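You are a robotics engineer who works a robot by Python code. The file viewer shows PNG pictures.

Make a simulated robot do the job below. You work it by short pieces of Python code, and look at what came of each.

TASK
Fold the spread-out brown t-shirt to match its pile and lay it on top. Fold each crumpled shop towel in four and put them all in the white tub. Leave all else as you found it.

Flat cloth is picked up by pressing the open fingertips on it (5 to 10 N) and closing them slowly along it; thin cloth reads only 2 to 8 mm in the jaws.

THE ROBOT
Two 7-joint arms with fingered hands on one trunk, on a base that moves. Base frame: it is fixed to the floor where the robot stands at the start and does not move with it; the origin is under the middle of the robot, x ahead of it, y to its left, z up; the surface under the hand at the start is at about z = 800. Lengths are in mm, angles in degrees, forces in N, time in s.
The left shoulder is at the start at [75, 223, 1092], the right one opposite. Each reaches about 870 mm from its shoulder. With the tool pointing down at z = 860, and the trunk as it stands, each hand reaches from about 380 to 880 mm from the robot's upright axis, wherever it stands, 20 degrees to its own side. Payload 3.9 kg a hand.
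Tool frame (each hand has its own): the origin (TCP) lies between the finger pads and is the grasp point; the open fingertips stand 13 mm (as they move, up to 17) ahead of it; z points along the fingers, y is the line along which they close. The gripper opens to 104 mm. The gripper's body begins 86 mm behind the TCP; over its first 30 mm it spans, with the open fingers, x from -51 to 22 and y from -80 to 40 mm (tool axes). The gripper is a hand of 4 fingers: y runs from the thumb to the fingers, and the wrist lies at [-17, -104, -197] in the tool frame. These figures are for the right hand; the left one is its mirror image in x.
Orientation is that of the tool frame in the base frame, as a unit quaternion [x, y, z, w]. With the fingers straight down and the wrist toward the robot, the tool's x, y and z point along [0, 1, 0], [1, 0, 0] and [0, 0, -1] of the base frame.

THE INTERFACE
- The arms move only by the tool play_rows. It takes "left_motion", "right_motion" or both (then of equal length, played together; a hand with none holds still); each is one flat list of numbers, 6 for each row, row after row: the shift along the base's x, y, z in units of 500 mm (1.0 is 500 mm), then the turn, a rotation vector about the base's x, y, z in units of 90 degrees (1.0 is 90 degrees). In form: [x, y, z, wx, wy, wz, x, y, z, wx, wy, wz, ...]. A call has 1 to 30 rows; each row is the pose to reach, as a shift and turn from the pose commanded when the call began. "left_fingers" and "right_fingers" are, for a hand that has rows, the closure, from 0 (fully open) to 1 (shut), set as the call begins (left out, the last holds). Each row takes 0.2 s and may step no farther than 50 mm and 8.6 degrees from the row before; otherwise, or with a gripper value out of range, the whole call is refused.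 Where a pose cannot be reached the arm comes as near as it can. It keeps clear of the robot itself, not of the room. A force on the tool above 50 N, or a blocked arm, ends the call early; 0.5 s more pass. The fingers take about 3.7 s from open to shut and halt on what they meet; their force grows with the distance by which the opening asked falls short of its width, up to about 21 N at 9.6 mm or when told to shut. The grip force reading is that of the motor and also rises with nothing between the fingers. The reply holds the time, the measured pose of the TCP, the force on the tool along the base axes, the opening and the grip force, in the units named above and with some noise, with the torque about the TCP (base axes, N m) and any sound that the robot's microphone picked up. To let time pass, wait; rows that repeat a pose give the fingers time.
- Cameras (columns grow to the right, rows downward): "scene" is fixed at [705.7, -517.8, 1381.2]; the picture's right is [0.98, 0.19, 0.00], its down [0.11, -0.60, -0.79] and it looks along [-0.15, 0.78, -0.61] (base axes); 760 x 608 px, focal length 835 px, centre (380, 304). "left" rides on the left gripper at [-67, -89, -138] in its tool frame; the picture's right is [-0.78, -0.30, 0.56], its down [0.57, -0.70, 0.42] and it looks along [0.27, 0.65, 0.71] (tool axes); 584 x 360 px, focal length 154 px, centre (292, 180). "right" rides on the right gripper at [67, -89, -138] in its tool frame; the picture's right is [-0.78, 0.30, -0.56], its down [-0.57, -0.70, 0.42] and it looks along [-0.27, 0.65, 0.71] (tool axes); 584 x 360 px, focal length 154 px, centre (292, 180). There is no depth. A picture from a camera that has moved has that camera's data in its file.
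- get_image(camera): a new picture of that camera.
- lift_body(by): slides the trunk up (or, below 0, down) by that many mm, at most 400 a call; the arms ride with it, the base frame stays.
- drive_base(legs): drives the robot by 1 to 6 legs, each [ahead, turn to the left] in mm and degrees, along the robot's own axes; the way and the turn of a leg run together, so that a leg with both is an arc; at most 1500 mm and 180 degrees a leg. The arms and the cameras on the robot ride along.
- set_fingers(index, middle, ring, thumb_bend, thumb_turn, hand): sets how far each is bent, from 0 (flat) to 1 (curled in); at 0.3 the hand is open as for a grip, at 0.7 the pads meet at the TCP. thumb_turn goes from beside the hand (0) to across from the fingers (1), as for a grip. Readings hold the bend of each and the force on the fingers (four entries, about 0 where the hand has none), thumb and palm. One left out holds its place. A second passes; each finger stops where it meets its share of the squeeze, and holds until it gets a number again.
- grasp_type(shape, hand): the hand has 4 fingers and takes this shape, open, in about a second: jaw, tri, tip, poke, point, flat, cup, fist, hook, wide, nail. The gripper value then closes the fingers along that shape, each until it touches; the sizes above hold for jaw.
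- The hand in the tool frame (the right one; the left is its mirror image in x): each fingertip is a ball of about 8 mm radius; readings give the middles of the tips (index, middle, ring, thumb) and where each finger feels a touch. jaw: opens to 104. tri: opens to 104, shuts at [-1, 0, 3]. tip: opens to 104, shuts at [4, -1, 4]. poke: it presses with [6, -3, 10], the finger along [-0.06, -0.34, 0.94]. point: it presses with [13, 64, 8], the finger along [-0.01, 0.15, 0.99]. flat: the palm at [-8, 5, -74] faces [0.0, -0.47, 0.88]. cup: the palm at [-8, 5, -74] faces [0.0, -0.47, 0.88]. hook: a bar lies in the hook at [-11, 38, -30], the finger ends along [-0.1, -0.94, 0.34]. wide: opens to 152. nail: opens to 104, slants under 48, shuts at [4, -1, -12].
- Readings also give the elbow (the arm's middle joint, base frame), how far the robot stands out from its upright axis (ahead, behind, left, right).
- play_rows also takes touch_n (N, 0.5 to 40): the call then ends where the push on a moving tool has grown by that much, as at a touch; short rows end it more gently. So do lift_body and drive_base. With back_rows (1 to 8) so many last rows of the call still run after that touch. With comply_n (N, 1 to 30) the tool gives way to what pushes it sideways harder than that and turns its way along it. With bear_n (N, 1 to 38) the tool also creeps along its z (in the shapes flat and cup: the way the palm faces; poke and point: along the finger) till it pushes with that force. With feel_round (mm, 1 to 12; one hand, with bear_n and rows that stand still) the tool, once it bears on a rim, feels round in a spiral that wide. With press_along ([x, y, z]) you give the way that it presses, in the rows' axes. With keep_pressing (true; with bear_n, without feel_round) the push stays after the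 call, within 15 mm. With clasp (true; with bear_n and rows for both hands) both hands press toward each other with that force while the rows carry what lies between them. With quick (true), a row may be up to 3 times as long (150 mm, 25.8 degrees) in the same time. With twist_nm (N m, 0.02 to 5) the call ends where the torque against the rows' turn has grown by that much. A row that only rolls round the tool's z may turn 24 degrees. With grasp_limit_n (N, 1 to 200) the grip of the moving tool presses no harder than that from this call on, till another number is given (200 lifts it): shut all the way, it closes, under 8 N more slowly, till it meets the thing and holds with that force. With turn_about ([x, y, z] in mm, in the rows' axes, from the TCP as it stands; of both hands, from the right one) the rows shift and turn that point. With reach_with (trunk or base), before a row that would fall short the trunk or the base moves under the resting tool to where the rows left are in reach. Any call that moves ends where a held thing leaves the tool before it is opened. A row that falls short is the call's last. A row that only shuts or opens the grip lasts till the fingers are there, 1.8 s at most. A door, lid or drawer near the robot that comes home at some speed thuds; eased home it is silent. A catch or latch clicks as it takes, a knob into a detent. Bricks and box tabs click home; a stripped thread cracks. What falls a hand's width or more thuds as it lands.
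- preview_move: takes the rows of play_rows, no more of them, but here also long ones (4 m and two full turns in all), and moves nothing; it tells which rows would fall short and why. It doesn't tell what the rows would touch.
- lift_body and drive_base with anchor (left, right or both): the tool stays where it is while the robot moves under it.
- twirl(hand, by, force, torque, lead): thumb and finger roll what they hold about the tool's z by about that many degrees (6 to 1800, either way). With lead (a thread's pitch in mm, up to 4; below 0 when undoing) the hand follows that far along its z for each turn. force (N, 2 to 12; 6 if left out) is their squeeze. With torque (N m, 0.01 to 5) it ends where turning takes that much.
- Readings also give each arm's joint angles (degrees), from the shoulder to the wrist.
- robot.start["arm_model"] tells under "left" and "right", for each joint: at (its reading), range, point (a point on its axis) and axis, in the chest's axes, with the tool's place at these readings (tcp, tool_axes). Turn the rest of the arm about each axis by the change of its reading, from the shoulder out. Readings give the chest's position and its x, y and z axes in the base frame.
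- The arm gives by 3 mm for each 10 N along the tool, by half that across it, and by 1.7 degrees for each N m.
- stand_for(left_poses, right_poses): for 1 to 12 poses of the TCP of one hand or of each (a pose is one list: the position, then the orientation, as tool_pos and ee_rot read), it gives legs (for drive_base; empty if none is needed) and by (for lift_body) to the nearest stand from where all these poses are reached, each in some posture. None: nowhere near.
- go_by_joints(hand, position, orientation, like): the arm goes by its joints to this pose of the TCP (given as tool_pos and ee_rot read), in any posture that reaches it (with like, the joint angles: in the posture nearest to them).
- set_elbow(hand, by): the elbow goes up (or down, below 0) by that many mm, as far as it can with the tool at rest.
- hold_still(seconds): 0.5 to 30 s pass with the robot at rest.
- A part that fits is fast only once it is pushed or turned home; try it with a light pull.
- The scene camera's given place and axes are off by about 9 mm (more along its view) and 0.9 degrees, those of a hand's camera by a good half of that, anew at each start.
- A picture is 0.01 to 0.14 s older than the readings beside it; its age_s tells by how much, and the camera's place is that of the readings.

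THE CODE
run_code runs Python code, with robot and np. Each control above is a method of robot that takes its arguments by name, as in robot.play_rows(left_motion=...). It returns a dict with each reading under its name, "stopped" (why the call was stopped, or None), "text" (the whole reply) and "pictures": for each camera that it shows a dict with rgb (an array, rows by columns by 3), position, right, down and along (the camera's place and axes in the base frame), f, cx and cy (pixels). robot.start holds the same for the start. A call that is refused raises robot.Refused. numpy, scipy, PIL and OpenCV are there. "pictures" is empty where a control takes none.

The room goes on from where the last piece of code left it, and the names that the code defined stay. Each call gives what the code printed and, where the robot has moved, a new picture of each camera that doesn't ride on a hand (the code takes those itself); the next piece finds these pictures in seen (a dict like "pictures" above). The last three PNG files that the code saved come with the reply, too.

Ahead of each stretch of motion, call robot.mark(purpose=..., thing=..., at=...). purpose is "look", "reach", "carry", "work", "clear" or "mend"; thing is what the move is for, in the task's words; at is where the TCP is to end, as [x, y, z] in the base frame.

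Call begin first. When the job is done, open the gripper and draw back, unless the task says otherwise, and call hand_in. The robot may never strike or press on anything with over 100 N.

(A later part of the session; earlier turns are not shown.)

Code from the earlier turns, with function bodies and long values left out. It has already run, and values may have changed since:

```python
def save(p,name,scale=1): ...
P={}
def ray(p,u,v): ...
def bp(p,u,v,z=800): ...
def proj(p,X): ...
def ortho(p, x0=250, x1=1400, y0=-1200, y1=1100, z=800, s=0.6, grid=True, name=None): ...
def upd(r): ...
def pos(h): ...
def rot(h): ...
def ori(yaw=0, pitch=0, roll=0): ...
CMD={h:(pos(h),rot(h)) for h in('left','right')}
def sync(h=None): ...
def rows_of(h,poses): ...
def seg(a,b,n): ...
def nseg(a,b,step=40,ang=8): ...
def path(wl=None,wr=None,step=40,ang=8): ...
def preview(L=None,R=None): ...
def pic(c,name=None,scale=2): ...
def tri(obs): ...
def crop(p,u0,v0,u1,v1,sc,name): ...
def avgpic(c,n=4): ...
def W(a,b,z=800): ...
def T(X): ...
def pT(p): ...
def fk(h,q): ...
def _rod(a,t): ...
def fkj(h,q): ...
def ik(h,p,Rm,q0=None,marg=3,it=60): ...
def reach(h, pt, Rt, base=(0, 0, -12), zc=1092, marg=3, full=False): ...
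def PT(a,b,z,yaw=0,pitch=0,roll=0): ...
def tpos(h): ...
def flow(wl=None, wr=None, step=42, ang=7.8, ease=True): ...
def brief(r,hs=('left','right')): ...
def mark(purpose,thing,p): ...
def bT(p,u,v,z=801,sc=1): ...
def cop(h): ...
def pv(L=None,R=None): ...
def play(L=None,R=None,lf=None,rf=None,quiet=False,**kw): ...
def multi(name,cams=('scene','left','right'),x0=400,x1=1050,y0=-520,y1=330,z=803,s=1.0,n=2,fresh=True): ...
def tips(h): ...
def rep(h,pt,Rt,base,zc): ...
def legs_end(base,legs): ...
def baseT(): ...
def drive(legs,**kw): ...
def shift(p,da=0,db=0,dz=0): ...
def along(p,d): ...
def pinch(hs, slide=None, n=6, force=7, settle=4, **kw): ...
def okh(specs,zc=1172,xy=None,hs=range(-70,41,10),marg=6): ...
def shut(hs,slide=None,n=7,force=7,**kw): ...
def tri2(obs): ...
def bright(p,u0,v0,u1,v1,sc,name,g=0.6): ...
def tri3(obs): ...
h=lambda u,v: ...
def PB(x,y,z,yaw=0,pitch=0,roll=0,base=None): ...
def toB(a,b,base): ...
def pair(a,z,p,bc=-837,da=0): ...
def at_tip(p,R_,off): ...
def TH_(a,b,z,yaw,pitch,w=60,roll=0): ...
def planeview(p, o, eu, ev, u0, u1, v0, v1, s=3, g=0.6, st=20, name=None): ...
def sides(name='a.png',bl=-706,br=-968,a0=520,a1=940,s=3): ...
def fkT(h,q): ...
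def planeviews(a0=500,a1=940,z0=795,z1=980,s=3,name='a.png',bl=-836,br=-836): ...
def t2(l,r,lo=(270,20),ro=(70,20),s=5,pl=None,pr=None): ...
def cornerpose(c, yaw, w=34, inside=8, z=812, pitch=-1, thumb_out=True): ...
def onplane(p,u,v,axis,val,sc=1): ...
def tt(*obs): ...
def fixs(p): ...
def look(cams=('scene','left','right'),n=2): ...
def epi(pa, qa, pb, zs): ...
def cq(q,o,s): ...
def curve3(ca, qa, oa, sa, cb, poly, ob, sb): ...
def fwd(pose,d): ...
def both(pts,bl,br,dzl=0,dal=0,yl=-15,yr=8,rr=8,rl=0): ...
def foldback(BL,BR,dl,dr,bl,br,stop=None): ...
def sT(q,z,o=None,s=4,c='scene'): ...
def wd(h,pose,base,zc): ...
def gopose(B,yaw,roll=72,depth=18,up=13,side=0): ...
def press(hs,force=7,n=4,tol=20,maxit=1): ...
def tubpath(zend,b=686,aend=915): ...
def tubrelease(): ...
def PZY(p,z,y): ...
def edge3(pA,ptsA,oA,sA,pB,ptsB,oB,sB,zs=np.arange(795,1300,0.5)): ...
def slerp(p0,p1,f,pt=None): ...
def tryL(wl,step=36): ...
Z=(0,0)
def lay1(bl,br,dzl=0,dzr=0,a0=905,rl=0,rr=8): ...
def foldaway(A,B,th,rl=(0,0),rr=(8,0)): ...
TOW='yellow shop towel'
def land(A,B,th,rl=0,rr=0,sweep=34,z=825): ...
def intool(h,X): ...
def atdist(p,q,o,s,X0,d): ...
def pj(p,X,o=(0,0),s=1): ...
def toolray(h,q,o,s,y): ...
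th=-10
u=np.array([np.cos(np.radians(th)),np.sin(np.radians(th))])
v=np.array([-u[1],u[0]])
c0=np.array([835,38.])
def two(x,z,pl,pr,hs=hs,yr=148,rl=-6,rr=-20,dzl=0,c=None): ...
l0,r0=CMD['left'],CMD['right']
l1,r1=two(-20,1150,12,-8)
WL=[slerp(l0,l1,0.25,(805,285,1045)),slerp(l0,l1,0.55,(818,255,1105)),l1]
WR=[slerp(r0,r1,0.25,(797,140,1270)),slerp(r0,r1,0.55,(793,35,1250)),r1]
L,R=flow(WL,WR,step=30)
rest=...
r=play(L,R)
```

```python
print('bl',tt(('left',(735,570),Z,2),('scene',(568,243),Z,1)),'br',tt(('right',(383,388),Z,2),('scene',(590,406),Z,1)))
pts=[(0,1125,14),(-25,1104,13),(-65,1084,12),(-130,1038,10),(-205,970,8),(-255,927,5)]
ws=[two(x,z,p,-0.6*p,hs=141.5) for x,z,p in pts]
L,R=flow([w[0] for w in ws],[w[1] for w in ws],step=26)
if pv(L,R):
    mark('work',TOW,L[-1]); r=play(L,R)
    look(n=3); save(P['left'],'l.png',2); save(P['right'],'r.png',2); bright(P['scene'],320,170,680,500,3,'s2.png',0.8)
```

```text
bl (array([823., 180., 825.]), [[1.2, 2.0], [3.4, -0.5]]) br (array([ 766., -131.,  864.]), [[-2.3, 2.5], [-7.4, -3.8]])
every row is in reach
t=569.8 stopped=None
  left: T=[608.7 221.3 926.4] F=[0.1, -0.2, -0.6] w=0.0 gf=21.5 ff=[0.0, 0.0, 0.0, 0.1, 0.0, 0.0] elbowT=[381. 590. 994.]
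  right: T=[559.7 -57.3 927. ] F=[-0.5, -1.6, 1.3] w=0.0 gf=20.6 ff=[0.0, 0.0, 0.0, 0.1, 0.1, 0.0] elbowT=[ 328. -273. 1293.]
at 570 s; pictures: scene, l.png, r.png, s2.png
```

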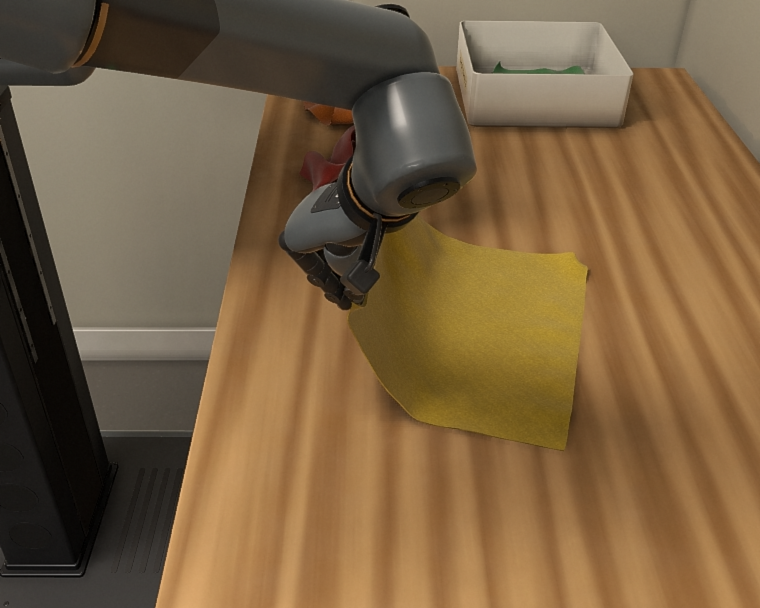

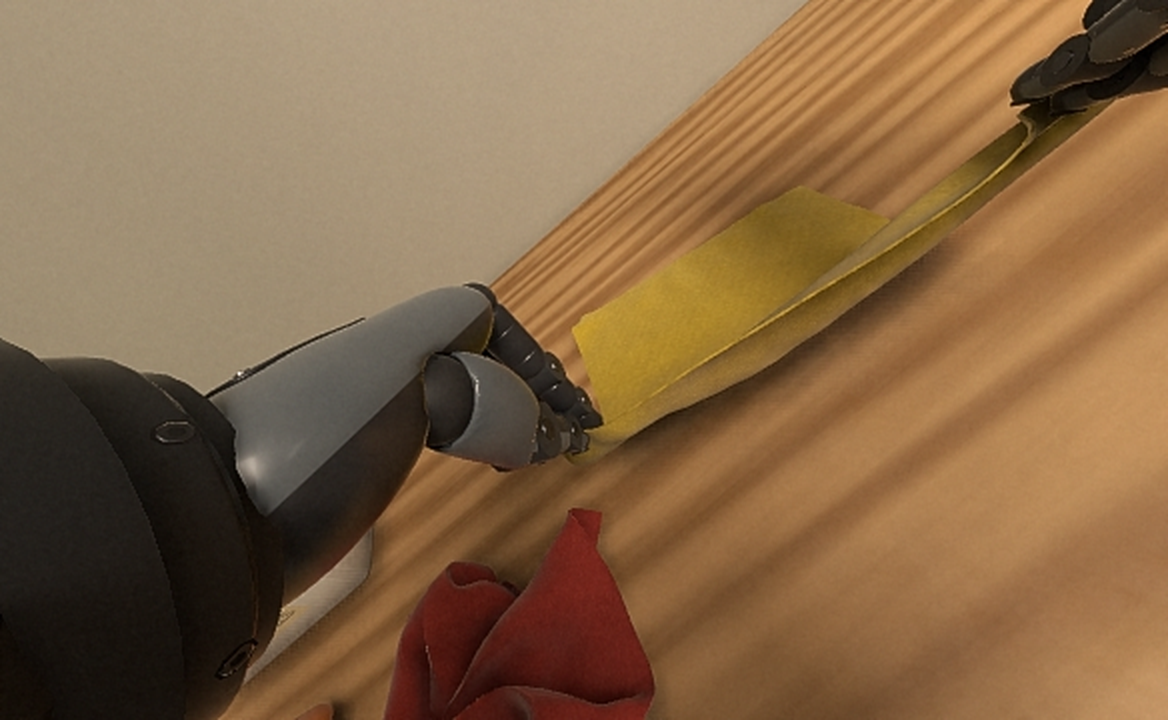

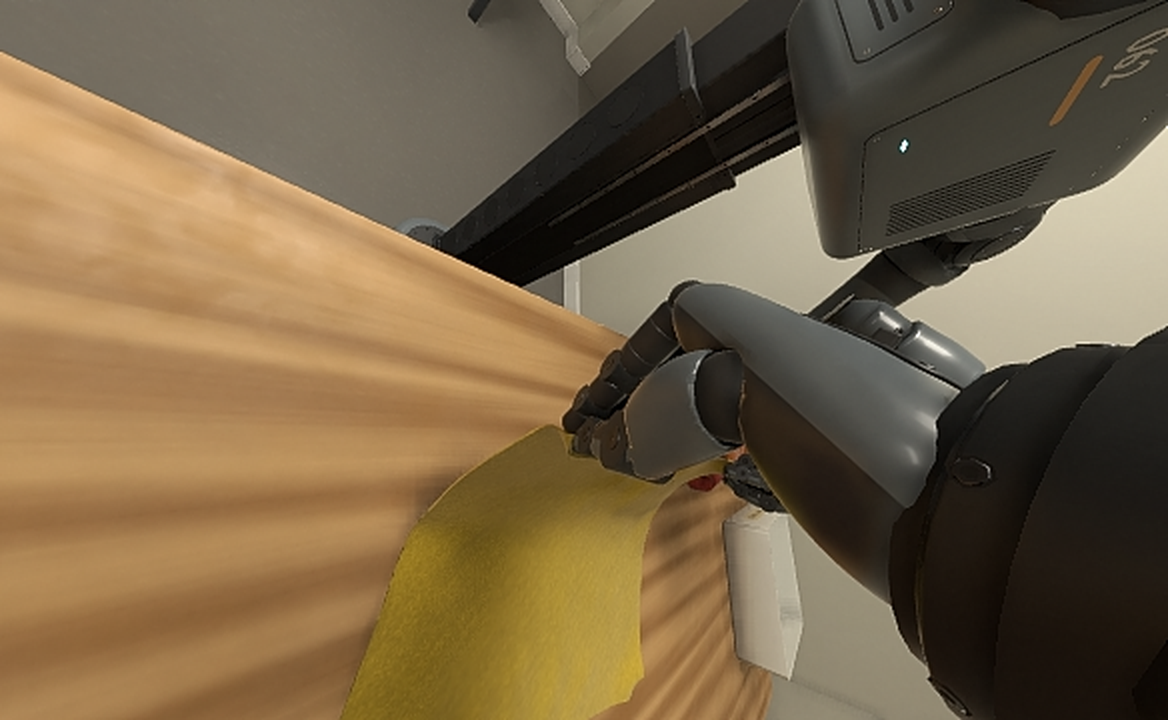

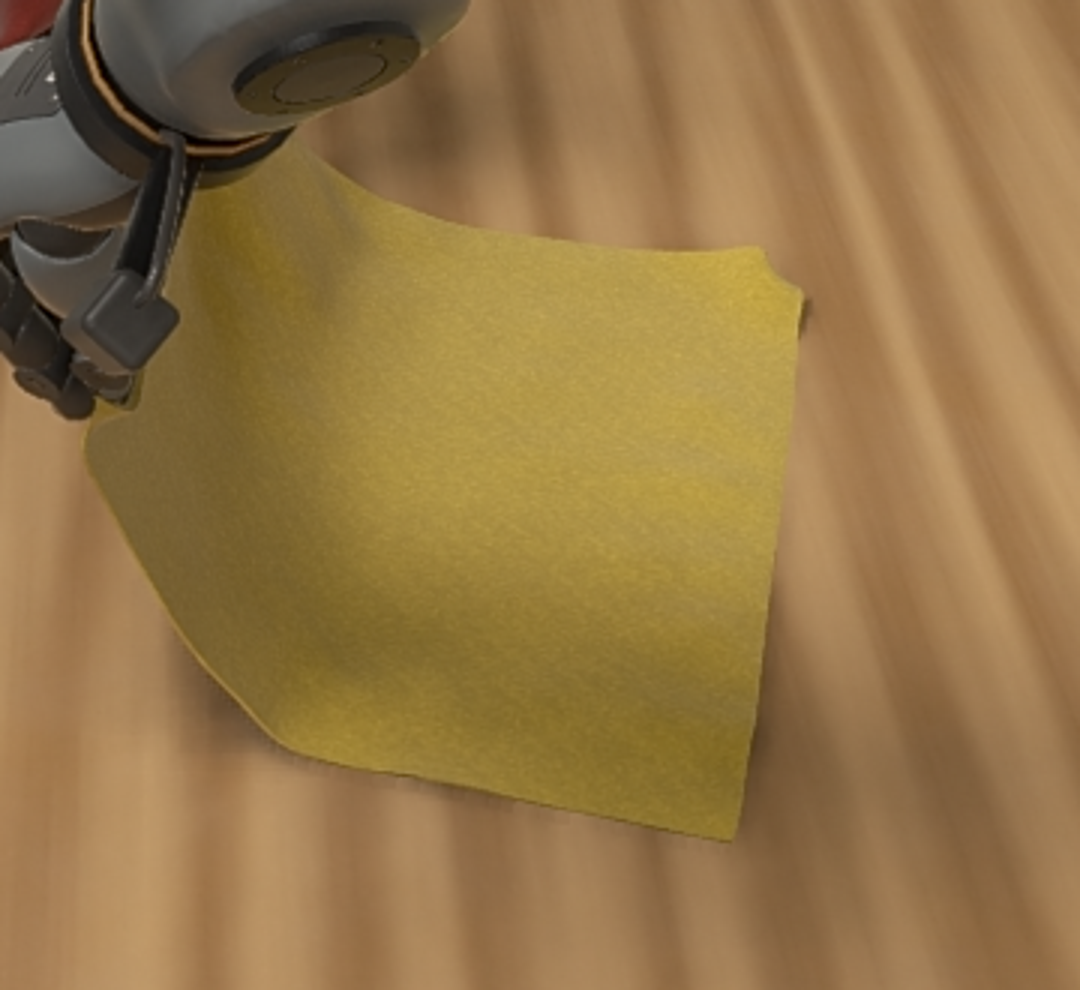

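```python
l1,r1=shift(CMD['left'],-42,-16,0),shift(CMD['right'],-42,-16,0)
L,R=flow([l1],[r1],step=14)
if pv(L,R):
    mark('work',TOW,l1); r=play(L,R)
    look(n=3); save(P['left'],'l.png',2); bright(P['scene'],280,170,640,500,3,'s2.png',0.8)
```

```text
every row is in reach
t=571.5 stopped=None
  left: T=[566.6 205.4 926.9] F=[0.1, -0.1, -0.7] w=0.0 gf=21.3 ff=[0.0, 0.0, 0.1, 0.0, 0.0, 0.1] elbowT=[372. 580. 985.]
  right: T=[516.8 -73.5 927.7] F=[-0.6, -1.8, 1.7] w=0.0 gf=20.5 ff=[0.1, 0.0, 0.1, 0.0, 0.0, 0.1] elbowT=[ 293. -271. 1317.]
at 572 s; pictures: scene, l.png, s2.png
```

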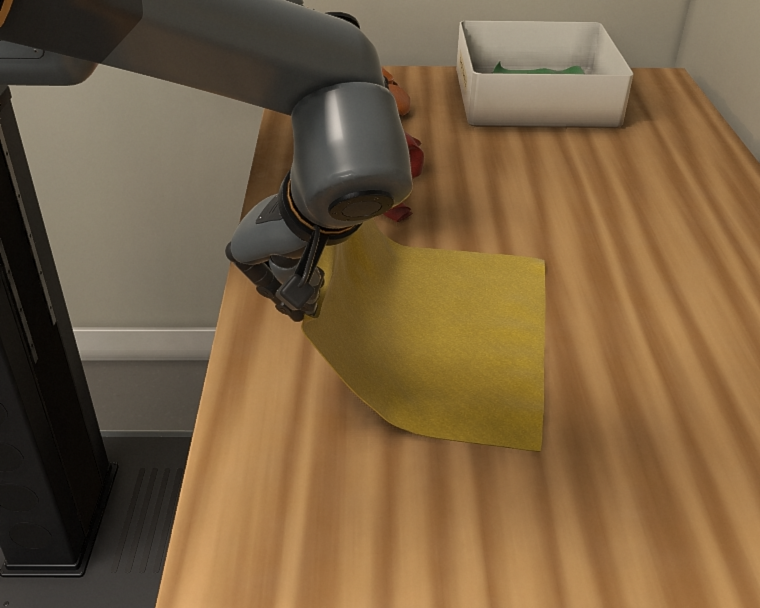

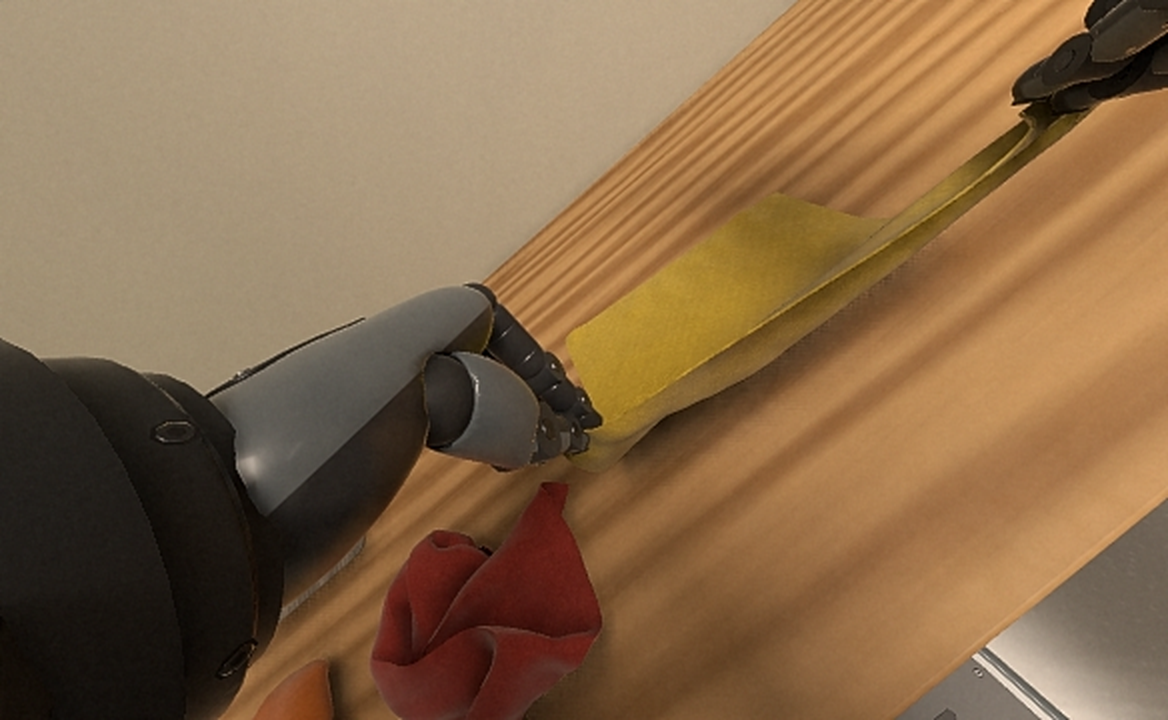

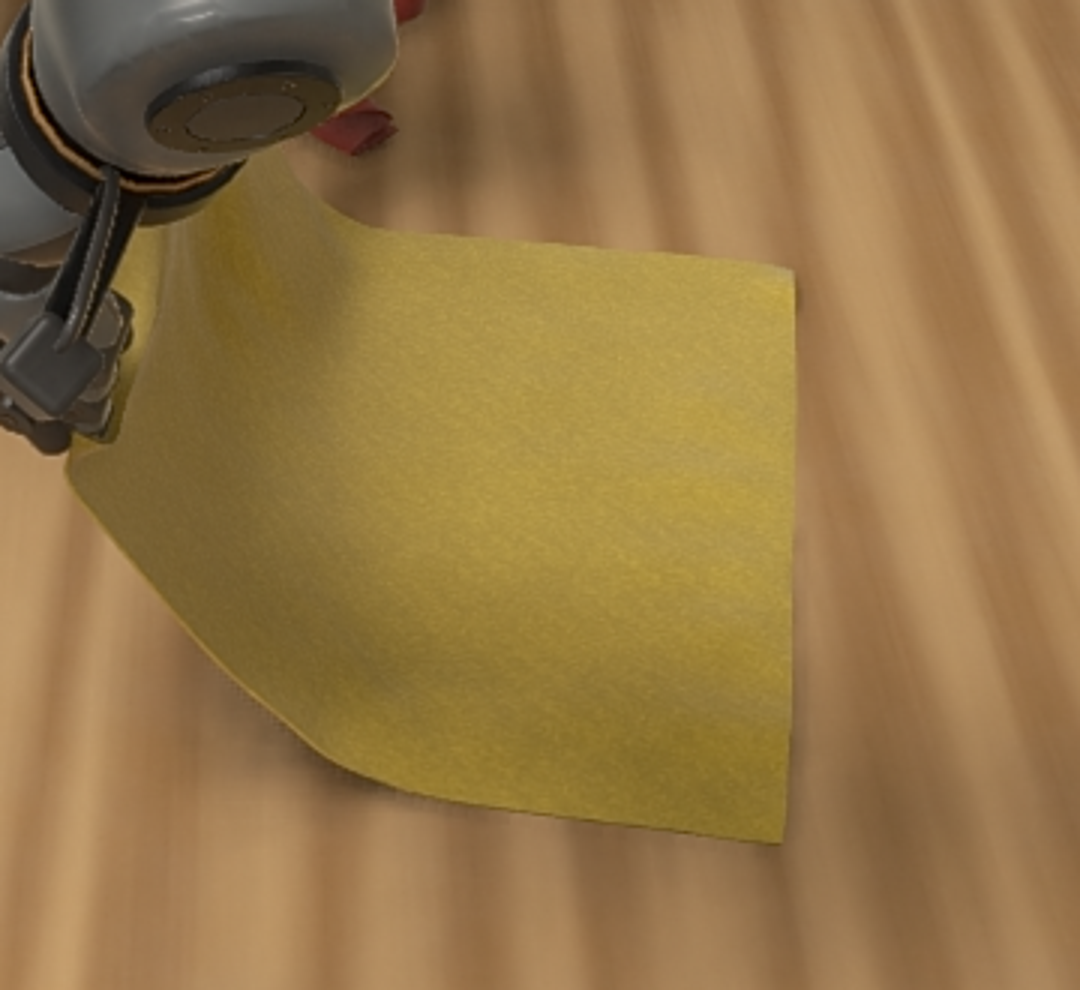

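```python
so=(280,170)
FL,FR=sT((795,268),803,so,3),sT((782,845),802,so,3)
print(FL,FR,sT((400,230),802,so,3),sT((430,797),802,so,3))
print(bT(P['left'],568,335,803,2),bT(P['left'],778,193,802,2))
d=FL-FR; print(np.degrees(np.arctan2(-d[0],d[1])),np.linalg.norm(d))
bright(P['left'],270,190,330,250,14,'l.png',0.55); bright(P['right'],250,190,330,260,12,'r.png',0.55)
```

```text
[792. 178. 803.] [ 736. -131.  802.] [634. 210. 802.] [ 628. -109.  802.]
[800.  183.2 803. ] [ 738.8 -124.5  802. ]
-10.272208603020761 314.03502989316337
at 572 s; pictures: l.png, r.png
```

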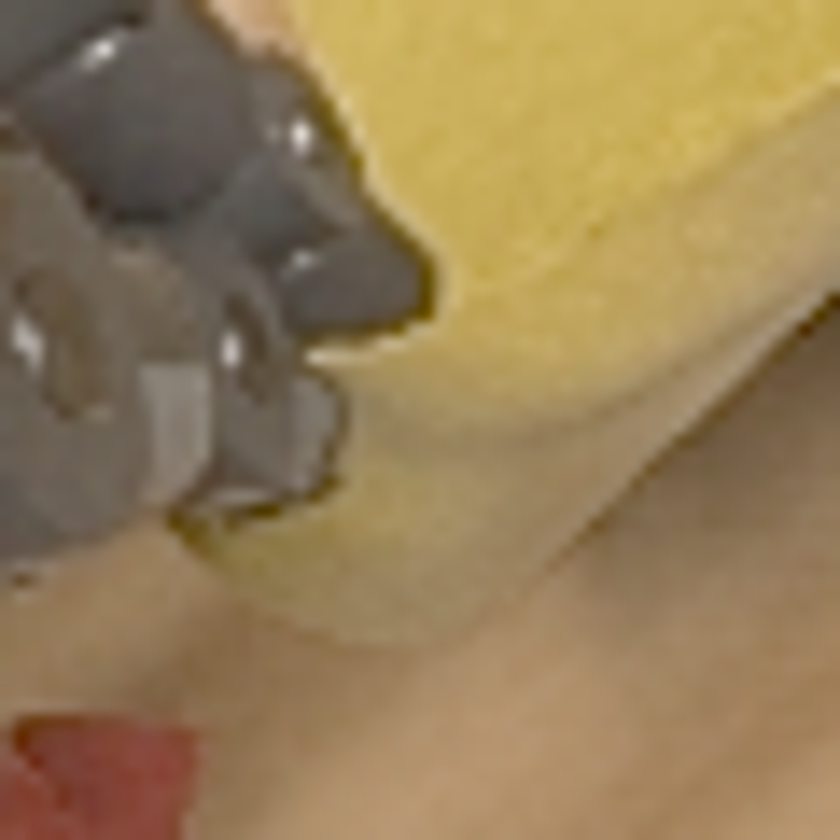

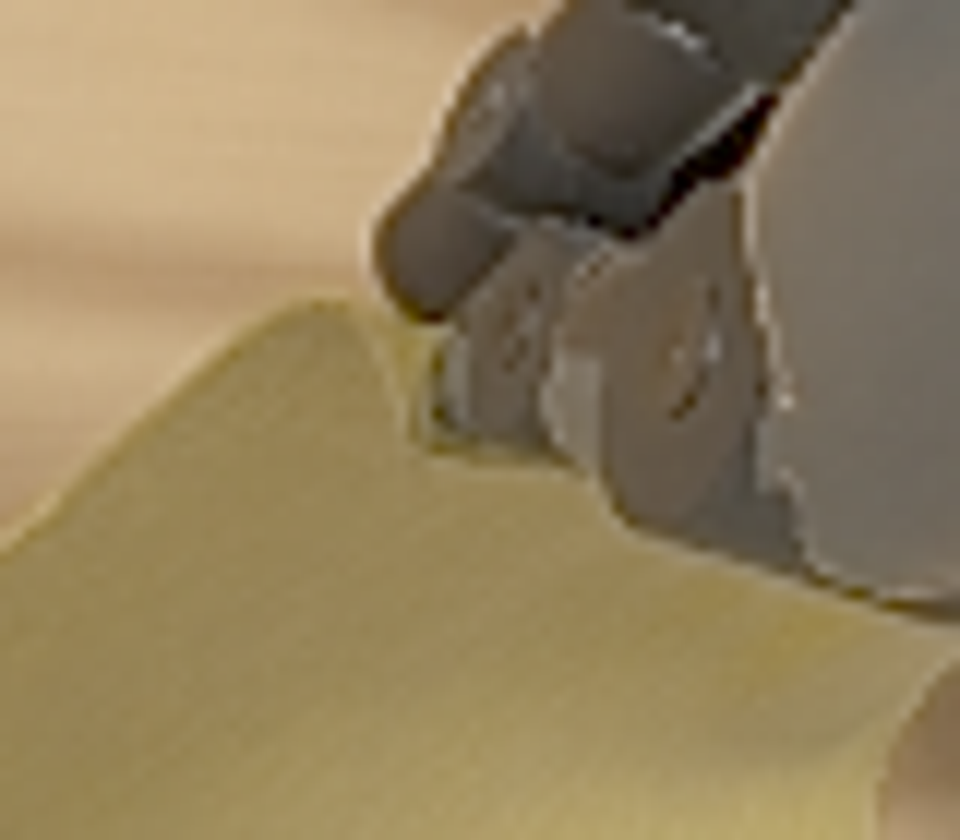

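```python
th=-10.7; u=np.array([np.cos(np.radians(th)),np.sin(np.radians(th))]); v=np.array([-u[1],u[0]])
A,B=np.array([775.6,163.3]),np.array([714.6,-111.6])
pts=[(-150,948,3),(-90,922,-4),(-42,880,-12),(-12,846,-20)]
WL=[PT(*(A+u*x),z+3*(i<3),th-3+2*i,p,-5+1.6*i) for i,(x,z,p) in enumerate(pts)]
WR=[PT(*(B+u*x),z,150,-0.6*p,-20+1.5*i) for i,(x,z,p) in enumerate(pts)]
L,R=flow(WL,WR,step=28)
if pv(L+[L[-1]]*2,R+[PT(*B,825,150,12,-15),PT(*(B+u*34-v*6),828,148,8,-15)]):
    mark('work',TOW,L[-1]); r=play(L,R)
    look(n=3); save(P['left'],'l.png',2); save(P['right'],'r.png',2); bright(P['scene'],280,170,640,500,3,'s2.png',0.8)
```

```text
every row is in reach
t=574.2 stopped=None
  left: T=[764.4 165.3 845.6] F=[-0.1, 0.1, -0.2] w=0.0 gf=20.5 ff=[0.0, 0.0, 0.0, 0.1, 0.0, 0.1] elbowT=[ 509.  453. 1047.]
  right: T=[ 703.3 -109.6  846.6] F=[-0.6, -1.9, 1.9] w=0.0 gf=21.2 ff=[0.1, 0.0, 0.0, 0.0, 0.0, 0.0] elbowT=[ 497. -176. 1169.]
at 574 s; pictures: scene, l.png, r.png, s2.png
```

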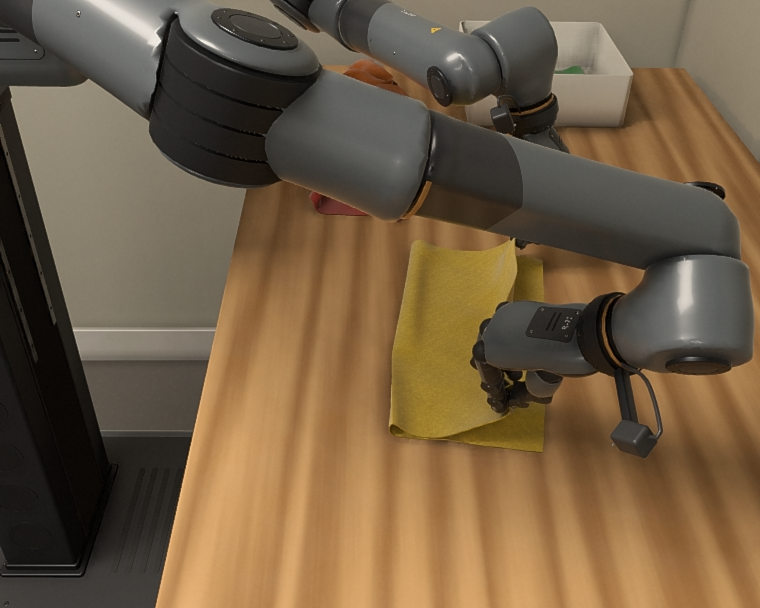

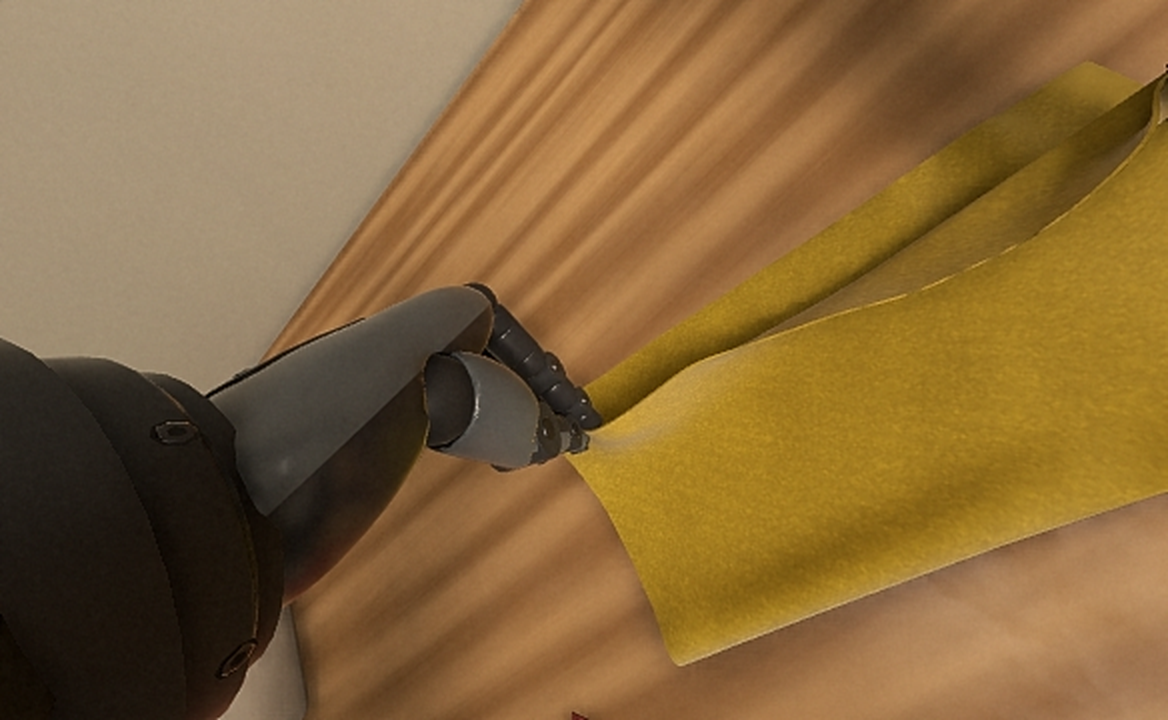

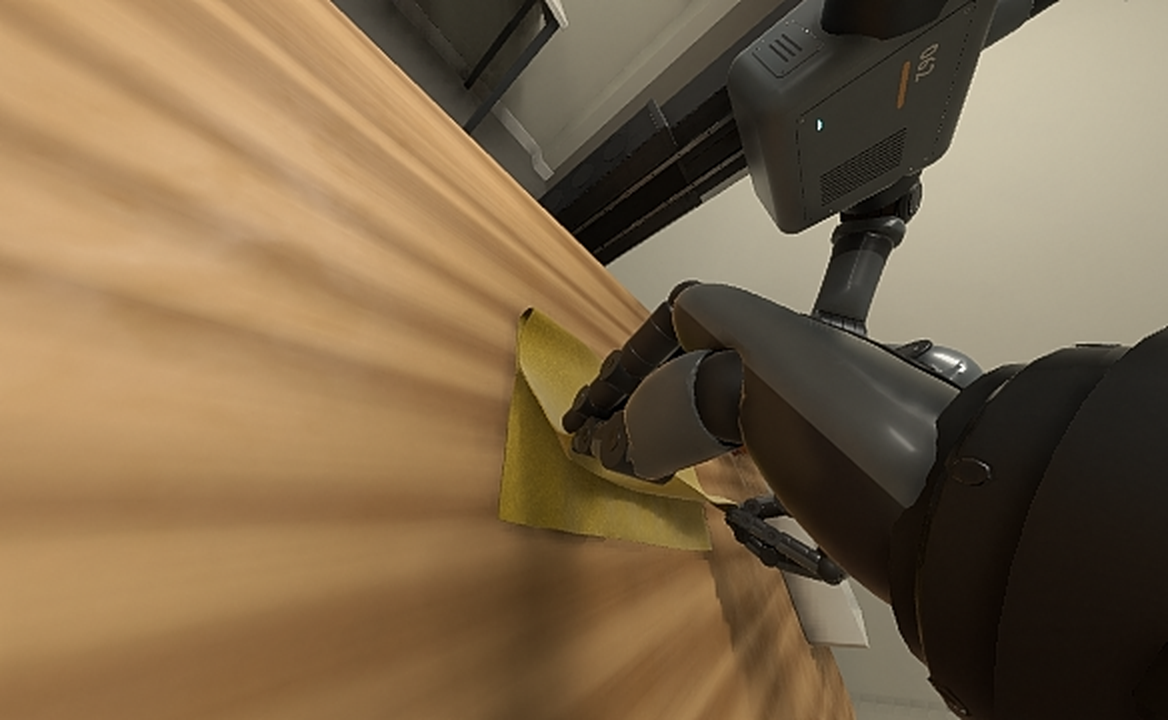

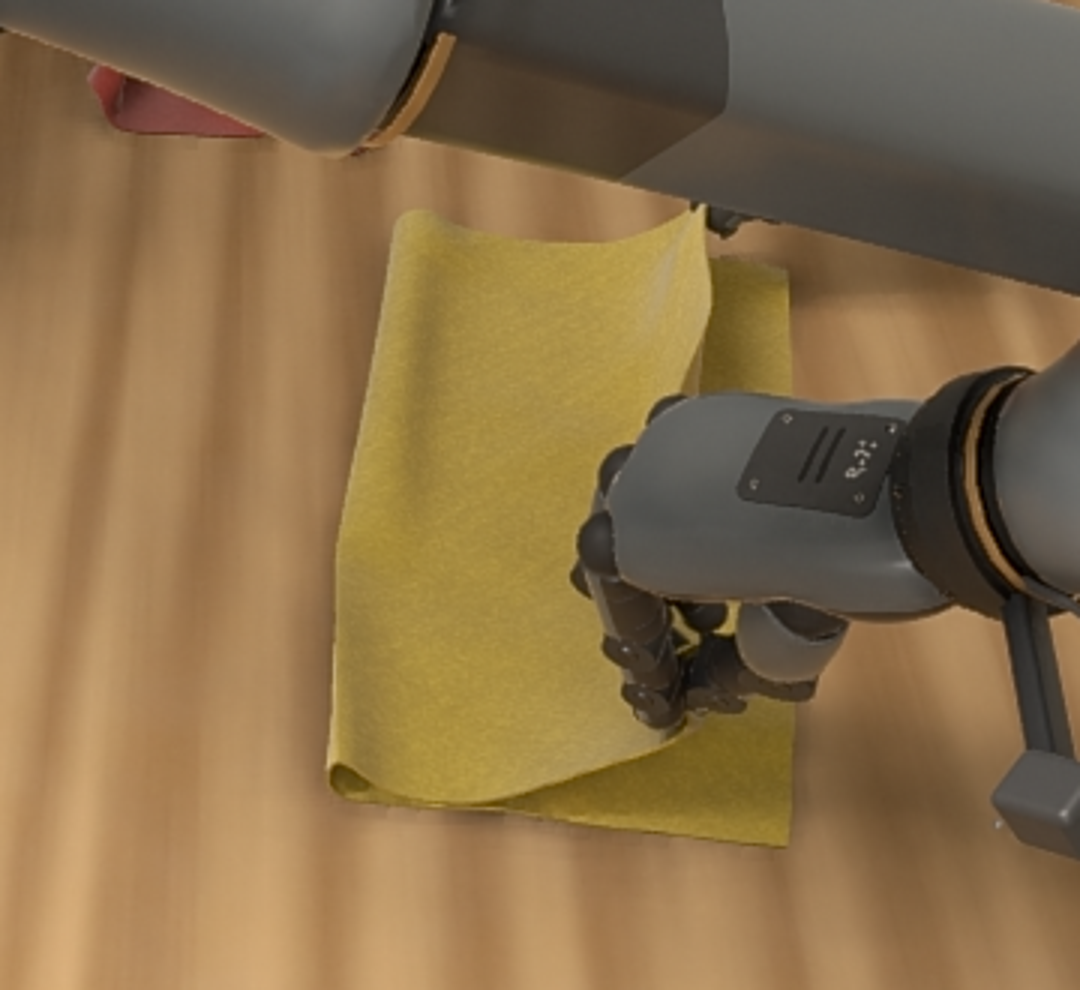

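```python
fR,fL=sT((330,780),806,so,3),sT((395,220),808,so,3); FL,FR=sT((788,268),803,so,3),sT((790,848),802,so,3)
print(fR,FR,(FR-fR)[:2]@u,fL,FL,(FL-fL)[:2]@u, bT(P['left'],678,666,806,2))
for yw,pt,ro in ((162,22,-32),(158,18,-32),(155,15,-30),(150,12,-30)):
    r1=PT(*(B-u*6-v*4),834,yw,pt,ro); print(yw,end=' ')
    if pv(None,[r1,PT(*(B-v*4),826,yw,pt,ro),PT(*(B+u*30-v*8),828,yw-8,pt-8,ro)]): break
```

```text
[ 597. -104.  806.] [ 738. -132.  802.] 143.74706954344592 [632. 209. 808.] [790. 178. 803.] 161.00848693084407 [636.1 216.1 806. ]
162 right hand would fall short: row 1, 2, 3 (row 1: joint 6, 7 at its end (1 is at the shoulder); short by 8.0 mm and 13.0 degrees; no clear posture reaches the last pose from here; it does with the base 100.0 mm ahead and 0.0 to the left; it does with the tool turned by [-6.0, -25.0, -16.0] degrees about the base axes; with reach_with the robot looks for a place from which the rows are in reach)
158 right hand would fall short: row 1, 2, 3 (row 1: joint 6, 7 at its end (1 is at the shoulder); short by 5.0 mm and 6.0 degrees; the last pose is in reach with the trunk moved by -50.0 mm; with reach_with the robot looks for a place from which the rows are in reach)
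155 right hand would fall short: row 2 (row 2: joint 6, 7 at its end (1 is at the shoulder); short by 11.0 mm and 0.0 degrees; another posture of the arm reaches the last pose; with reach_with the robot looks for a place from which the rows are in reach)
150 every row is in reach
at 574 s; pictures: scene
```

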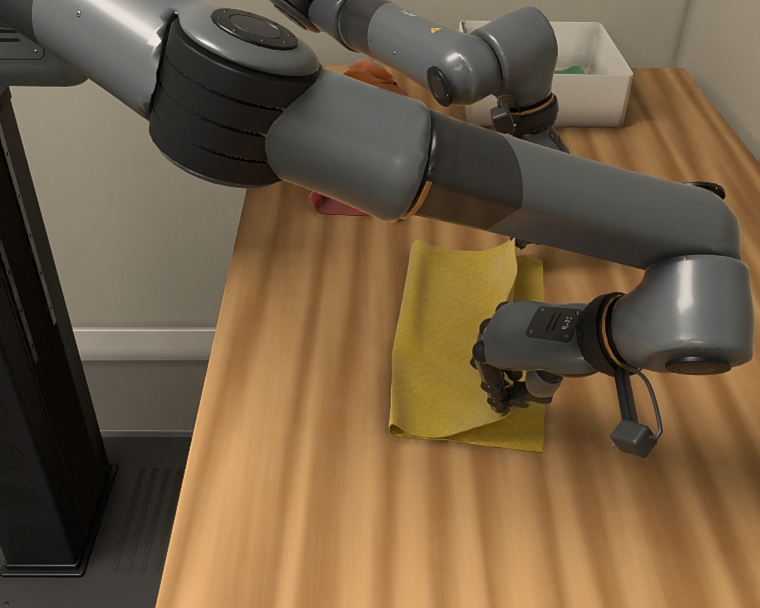

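```python
B=B-u*11-v*2
WL=[PT(*(A-u*58),880,th+1,-12,-2),PT(*(A-u*32),862,th+2,-17,-1),PT(*(A-u*10),842,th+3,-20,0)]
WR=[PT(*(B-u*88+v*1),893,150,5,-28),PT(*(B-u*48),864,150,9,-28),PT(*(B-u*12),840,150,12,-28)]
L1,R1=flow(WL[:1],WR[:1],step=26)
sv=dict(CMD); CMD['left'],CMD['right']=WL[0],WR[0]
L2,R2=flow(WL[1:],WR[1:],step=24); CMD.update(sv)
L,R=L1+L2,R1+R2
print([int(np.linalg.norm(a[0]-b[0])) for a,b in zip(L,R)])
if pv(L,R):
    mark('mend',TOW,R[-1]); r=play(L,R)
    look(n=3); save(P['left'],'l.png',2); bright(P['scene'],280,170,640,500,3,'s2.png',0.8)
```

```text
[281, 282, 284, 286, 287, 286, 286, 285, 284, 284]
every row is in reach
t=577.0 stopped=None
  left: T=[765.1 164.7 841.8] F=[-0.2, -0.1, -0.6] w=0.0 gf=21.0 ff=[0.1, 0.0, 0.1, 0.0, 0.0, 0.1] elbowT=[ 507.  450. 1047.]
  right: T=[ 691.8 -109.3  840.6] F=[-1.7, -3.0, 0.9] w=0.0 gf=20.9 ff=[0.0, 0.0, 0.0, 0.1, 0.0, 0.0] elbowT=[ 477. -196. 1167.]
at 578 s; pictures: scene, l.png, s2.png
```

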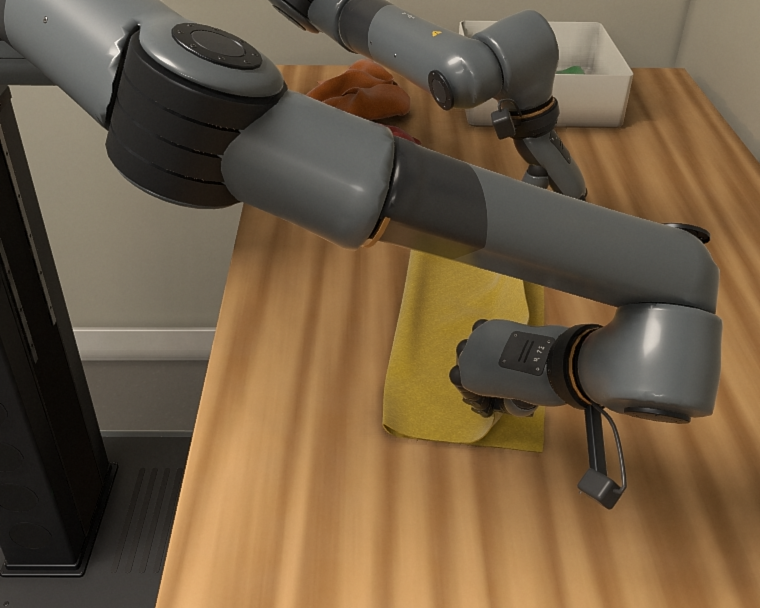

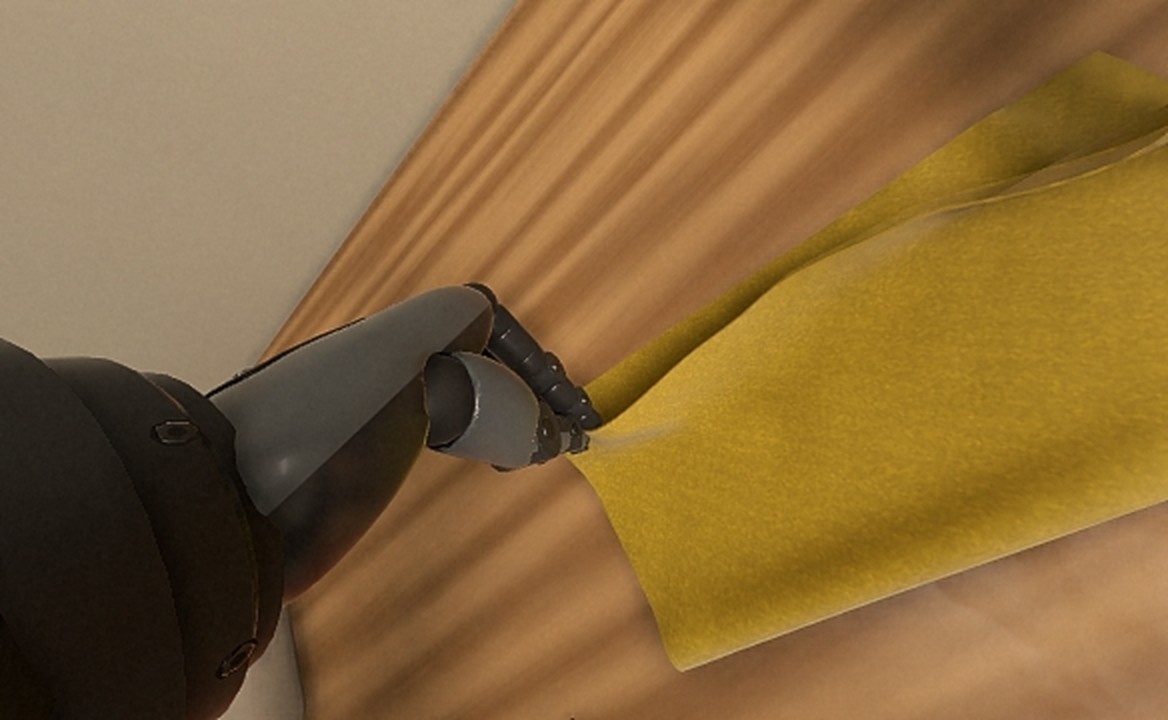

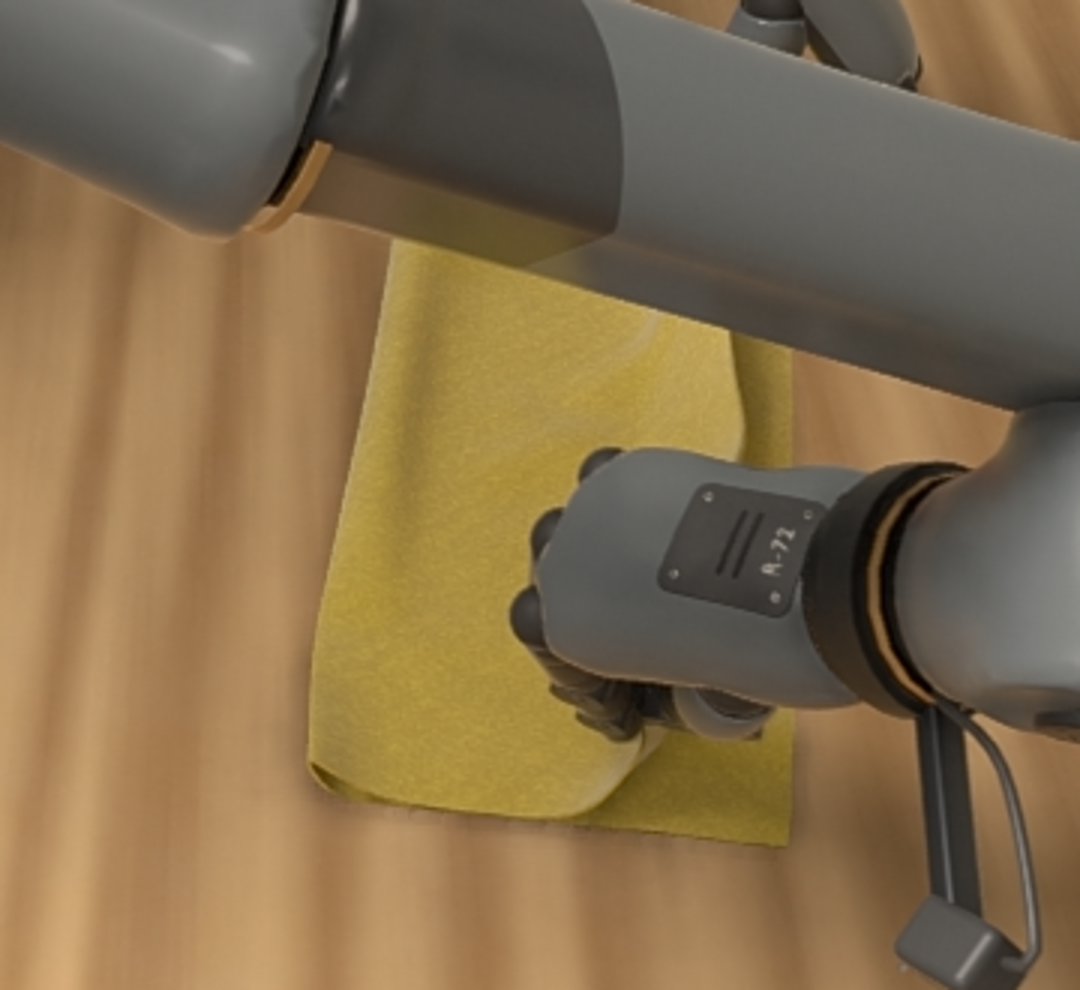

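```python
print(sT((310,768),808,so,3))
A1,B1=A+u*3,B+u*2
l0,r0=PT(*A1,825,th+3,-20),PT(*B1,827,150,12,-26)
L,R=flow([l0],[r0],step=10)
l1,r1=PT(*(A1+u*34+v*6),827,th+1,-16),PT(*(B1+u*46-v*7),826,146,6,-22)
l2,r2=PT(*(A1+u*38+v*8),863,th-4,-10),PT(*(B1+u*48-v*12),862,140,2,-18)
L2=[l0]*3+seg(l0,l1,5)+seg(l1,l2,2); R2=[r0]*3+seg(r0,r1,5)+seg(r1,r2,2)
if pv(L+L2,R+R2):
    mark('work',TOW,l0); play(L,R,quiet=True); mark('clear',TOW,R2[-1]); r=play(L2,R2,lf=0.77,rf=0.77)
    look(n=3); save(P['left'],'l.png',2); save(P['right'],'r.png',2); bright(P['scene'],280,170,640,500,3,'s2.png',0.8)
```

```text
[ 591. -101.  808.]
every row is in reach
t=583.4 stopped=None
  left: T=[817.5 162.7 862.7] F=[-0.3, -0.1, -0.7] w=24.5 gf=0.0 ff=[0.0, 0.1, 0.1, 0.0, 0.1, 0.0] elbowT=[ 517.  454. 1059.]
  right: T=[ 750.8 -132.3  862.4] F=[-0.9, -2.0, 1.7] w=25.0 gf=0.1 ff=[0.1, 0.1, 0.0, 0.0, 0.0, 0.1] elbowT=[ 489. -192. 1192.]
at 583 s; pictures: scene, l.png, r.png, s2.png
```

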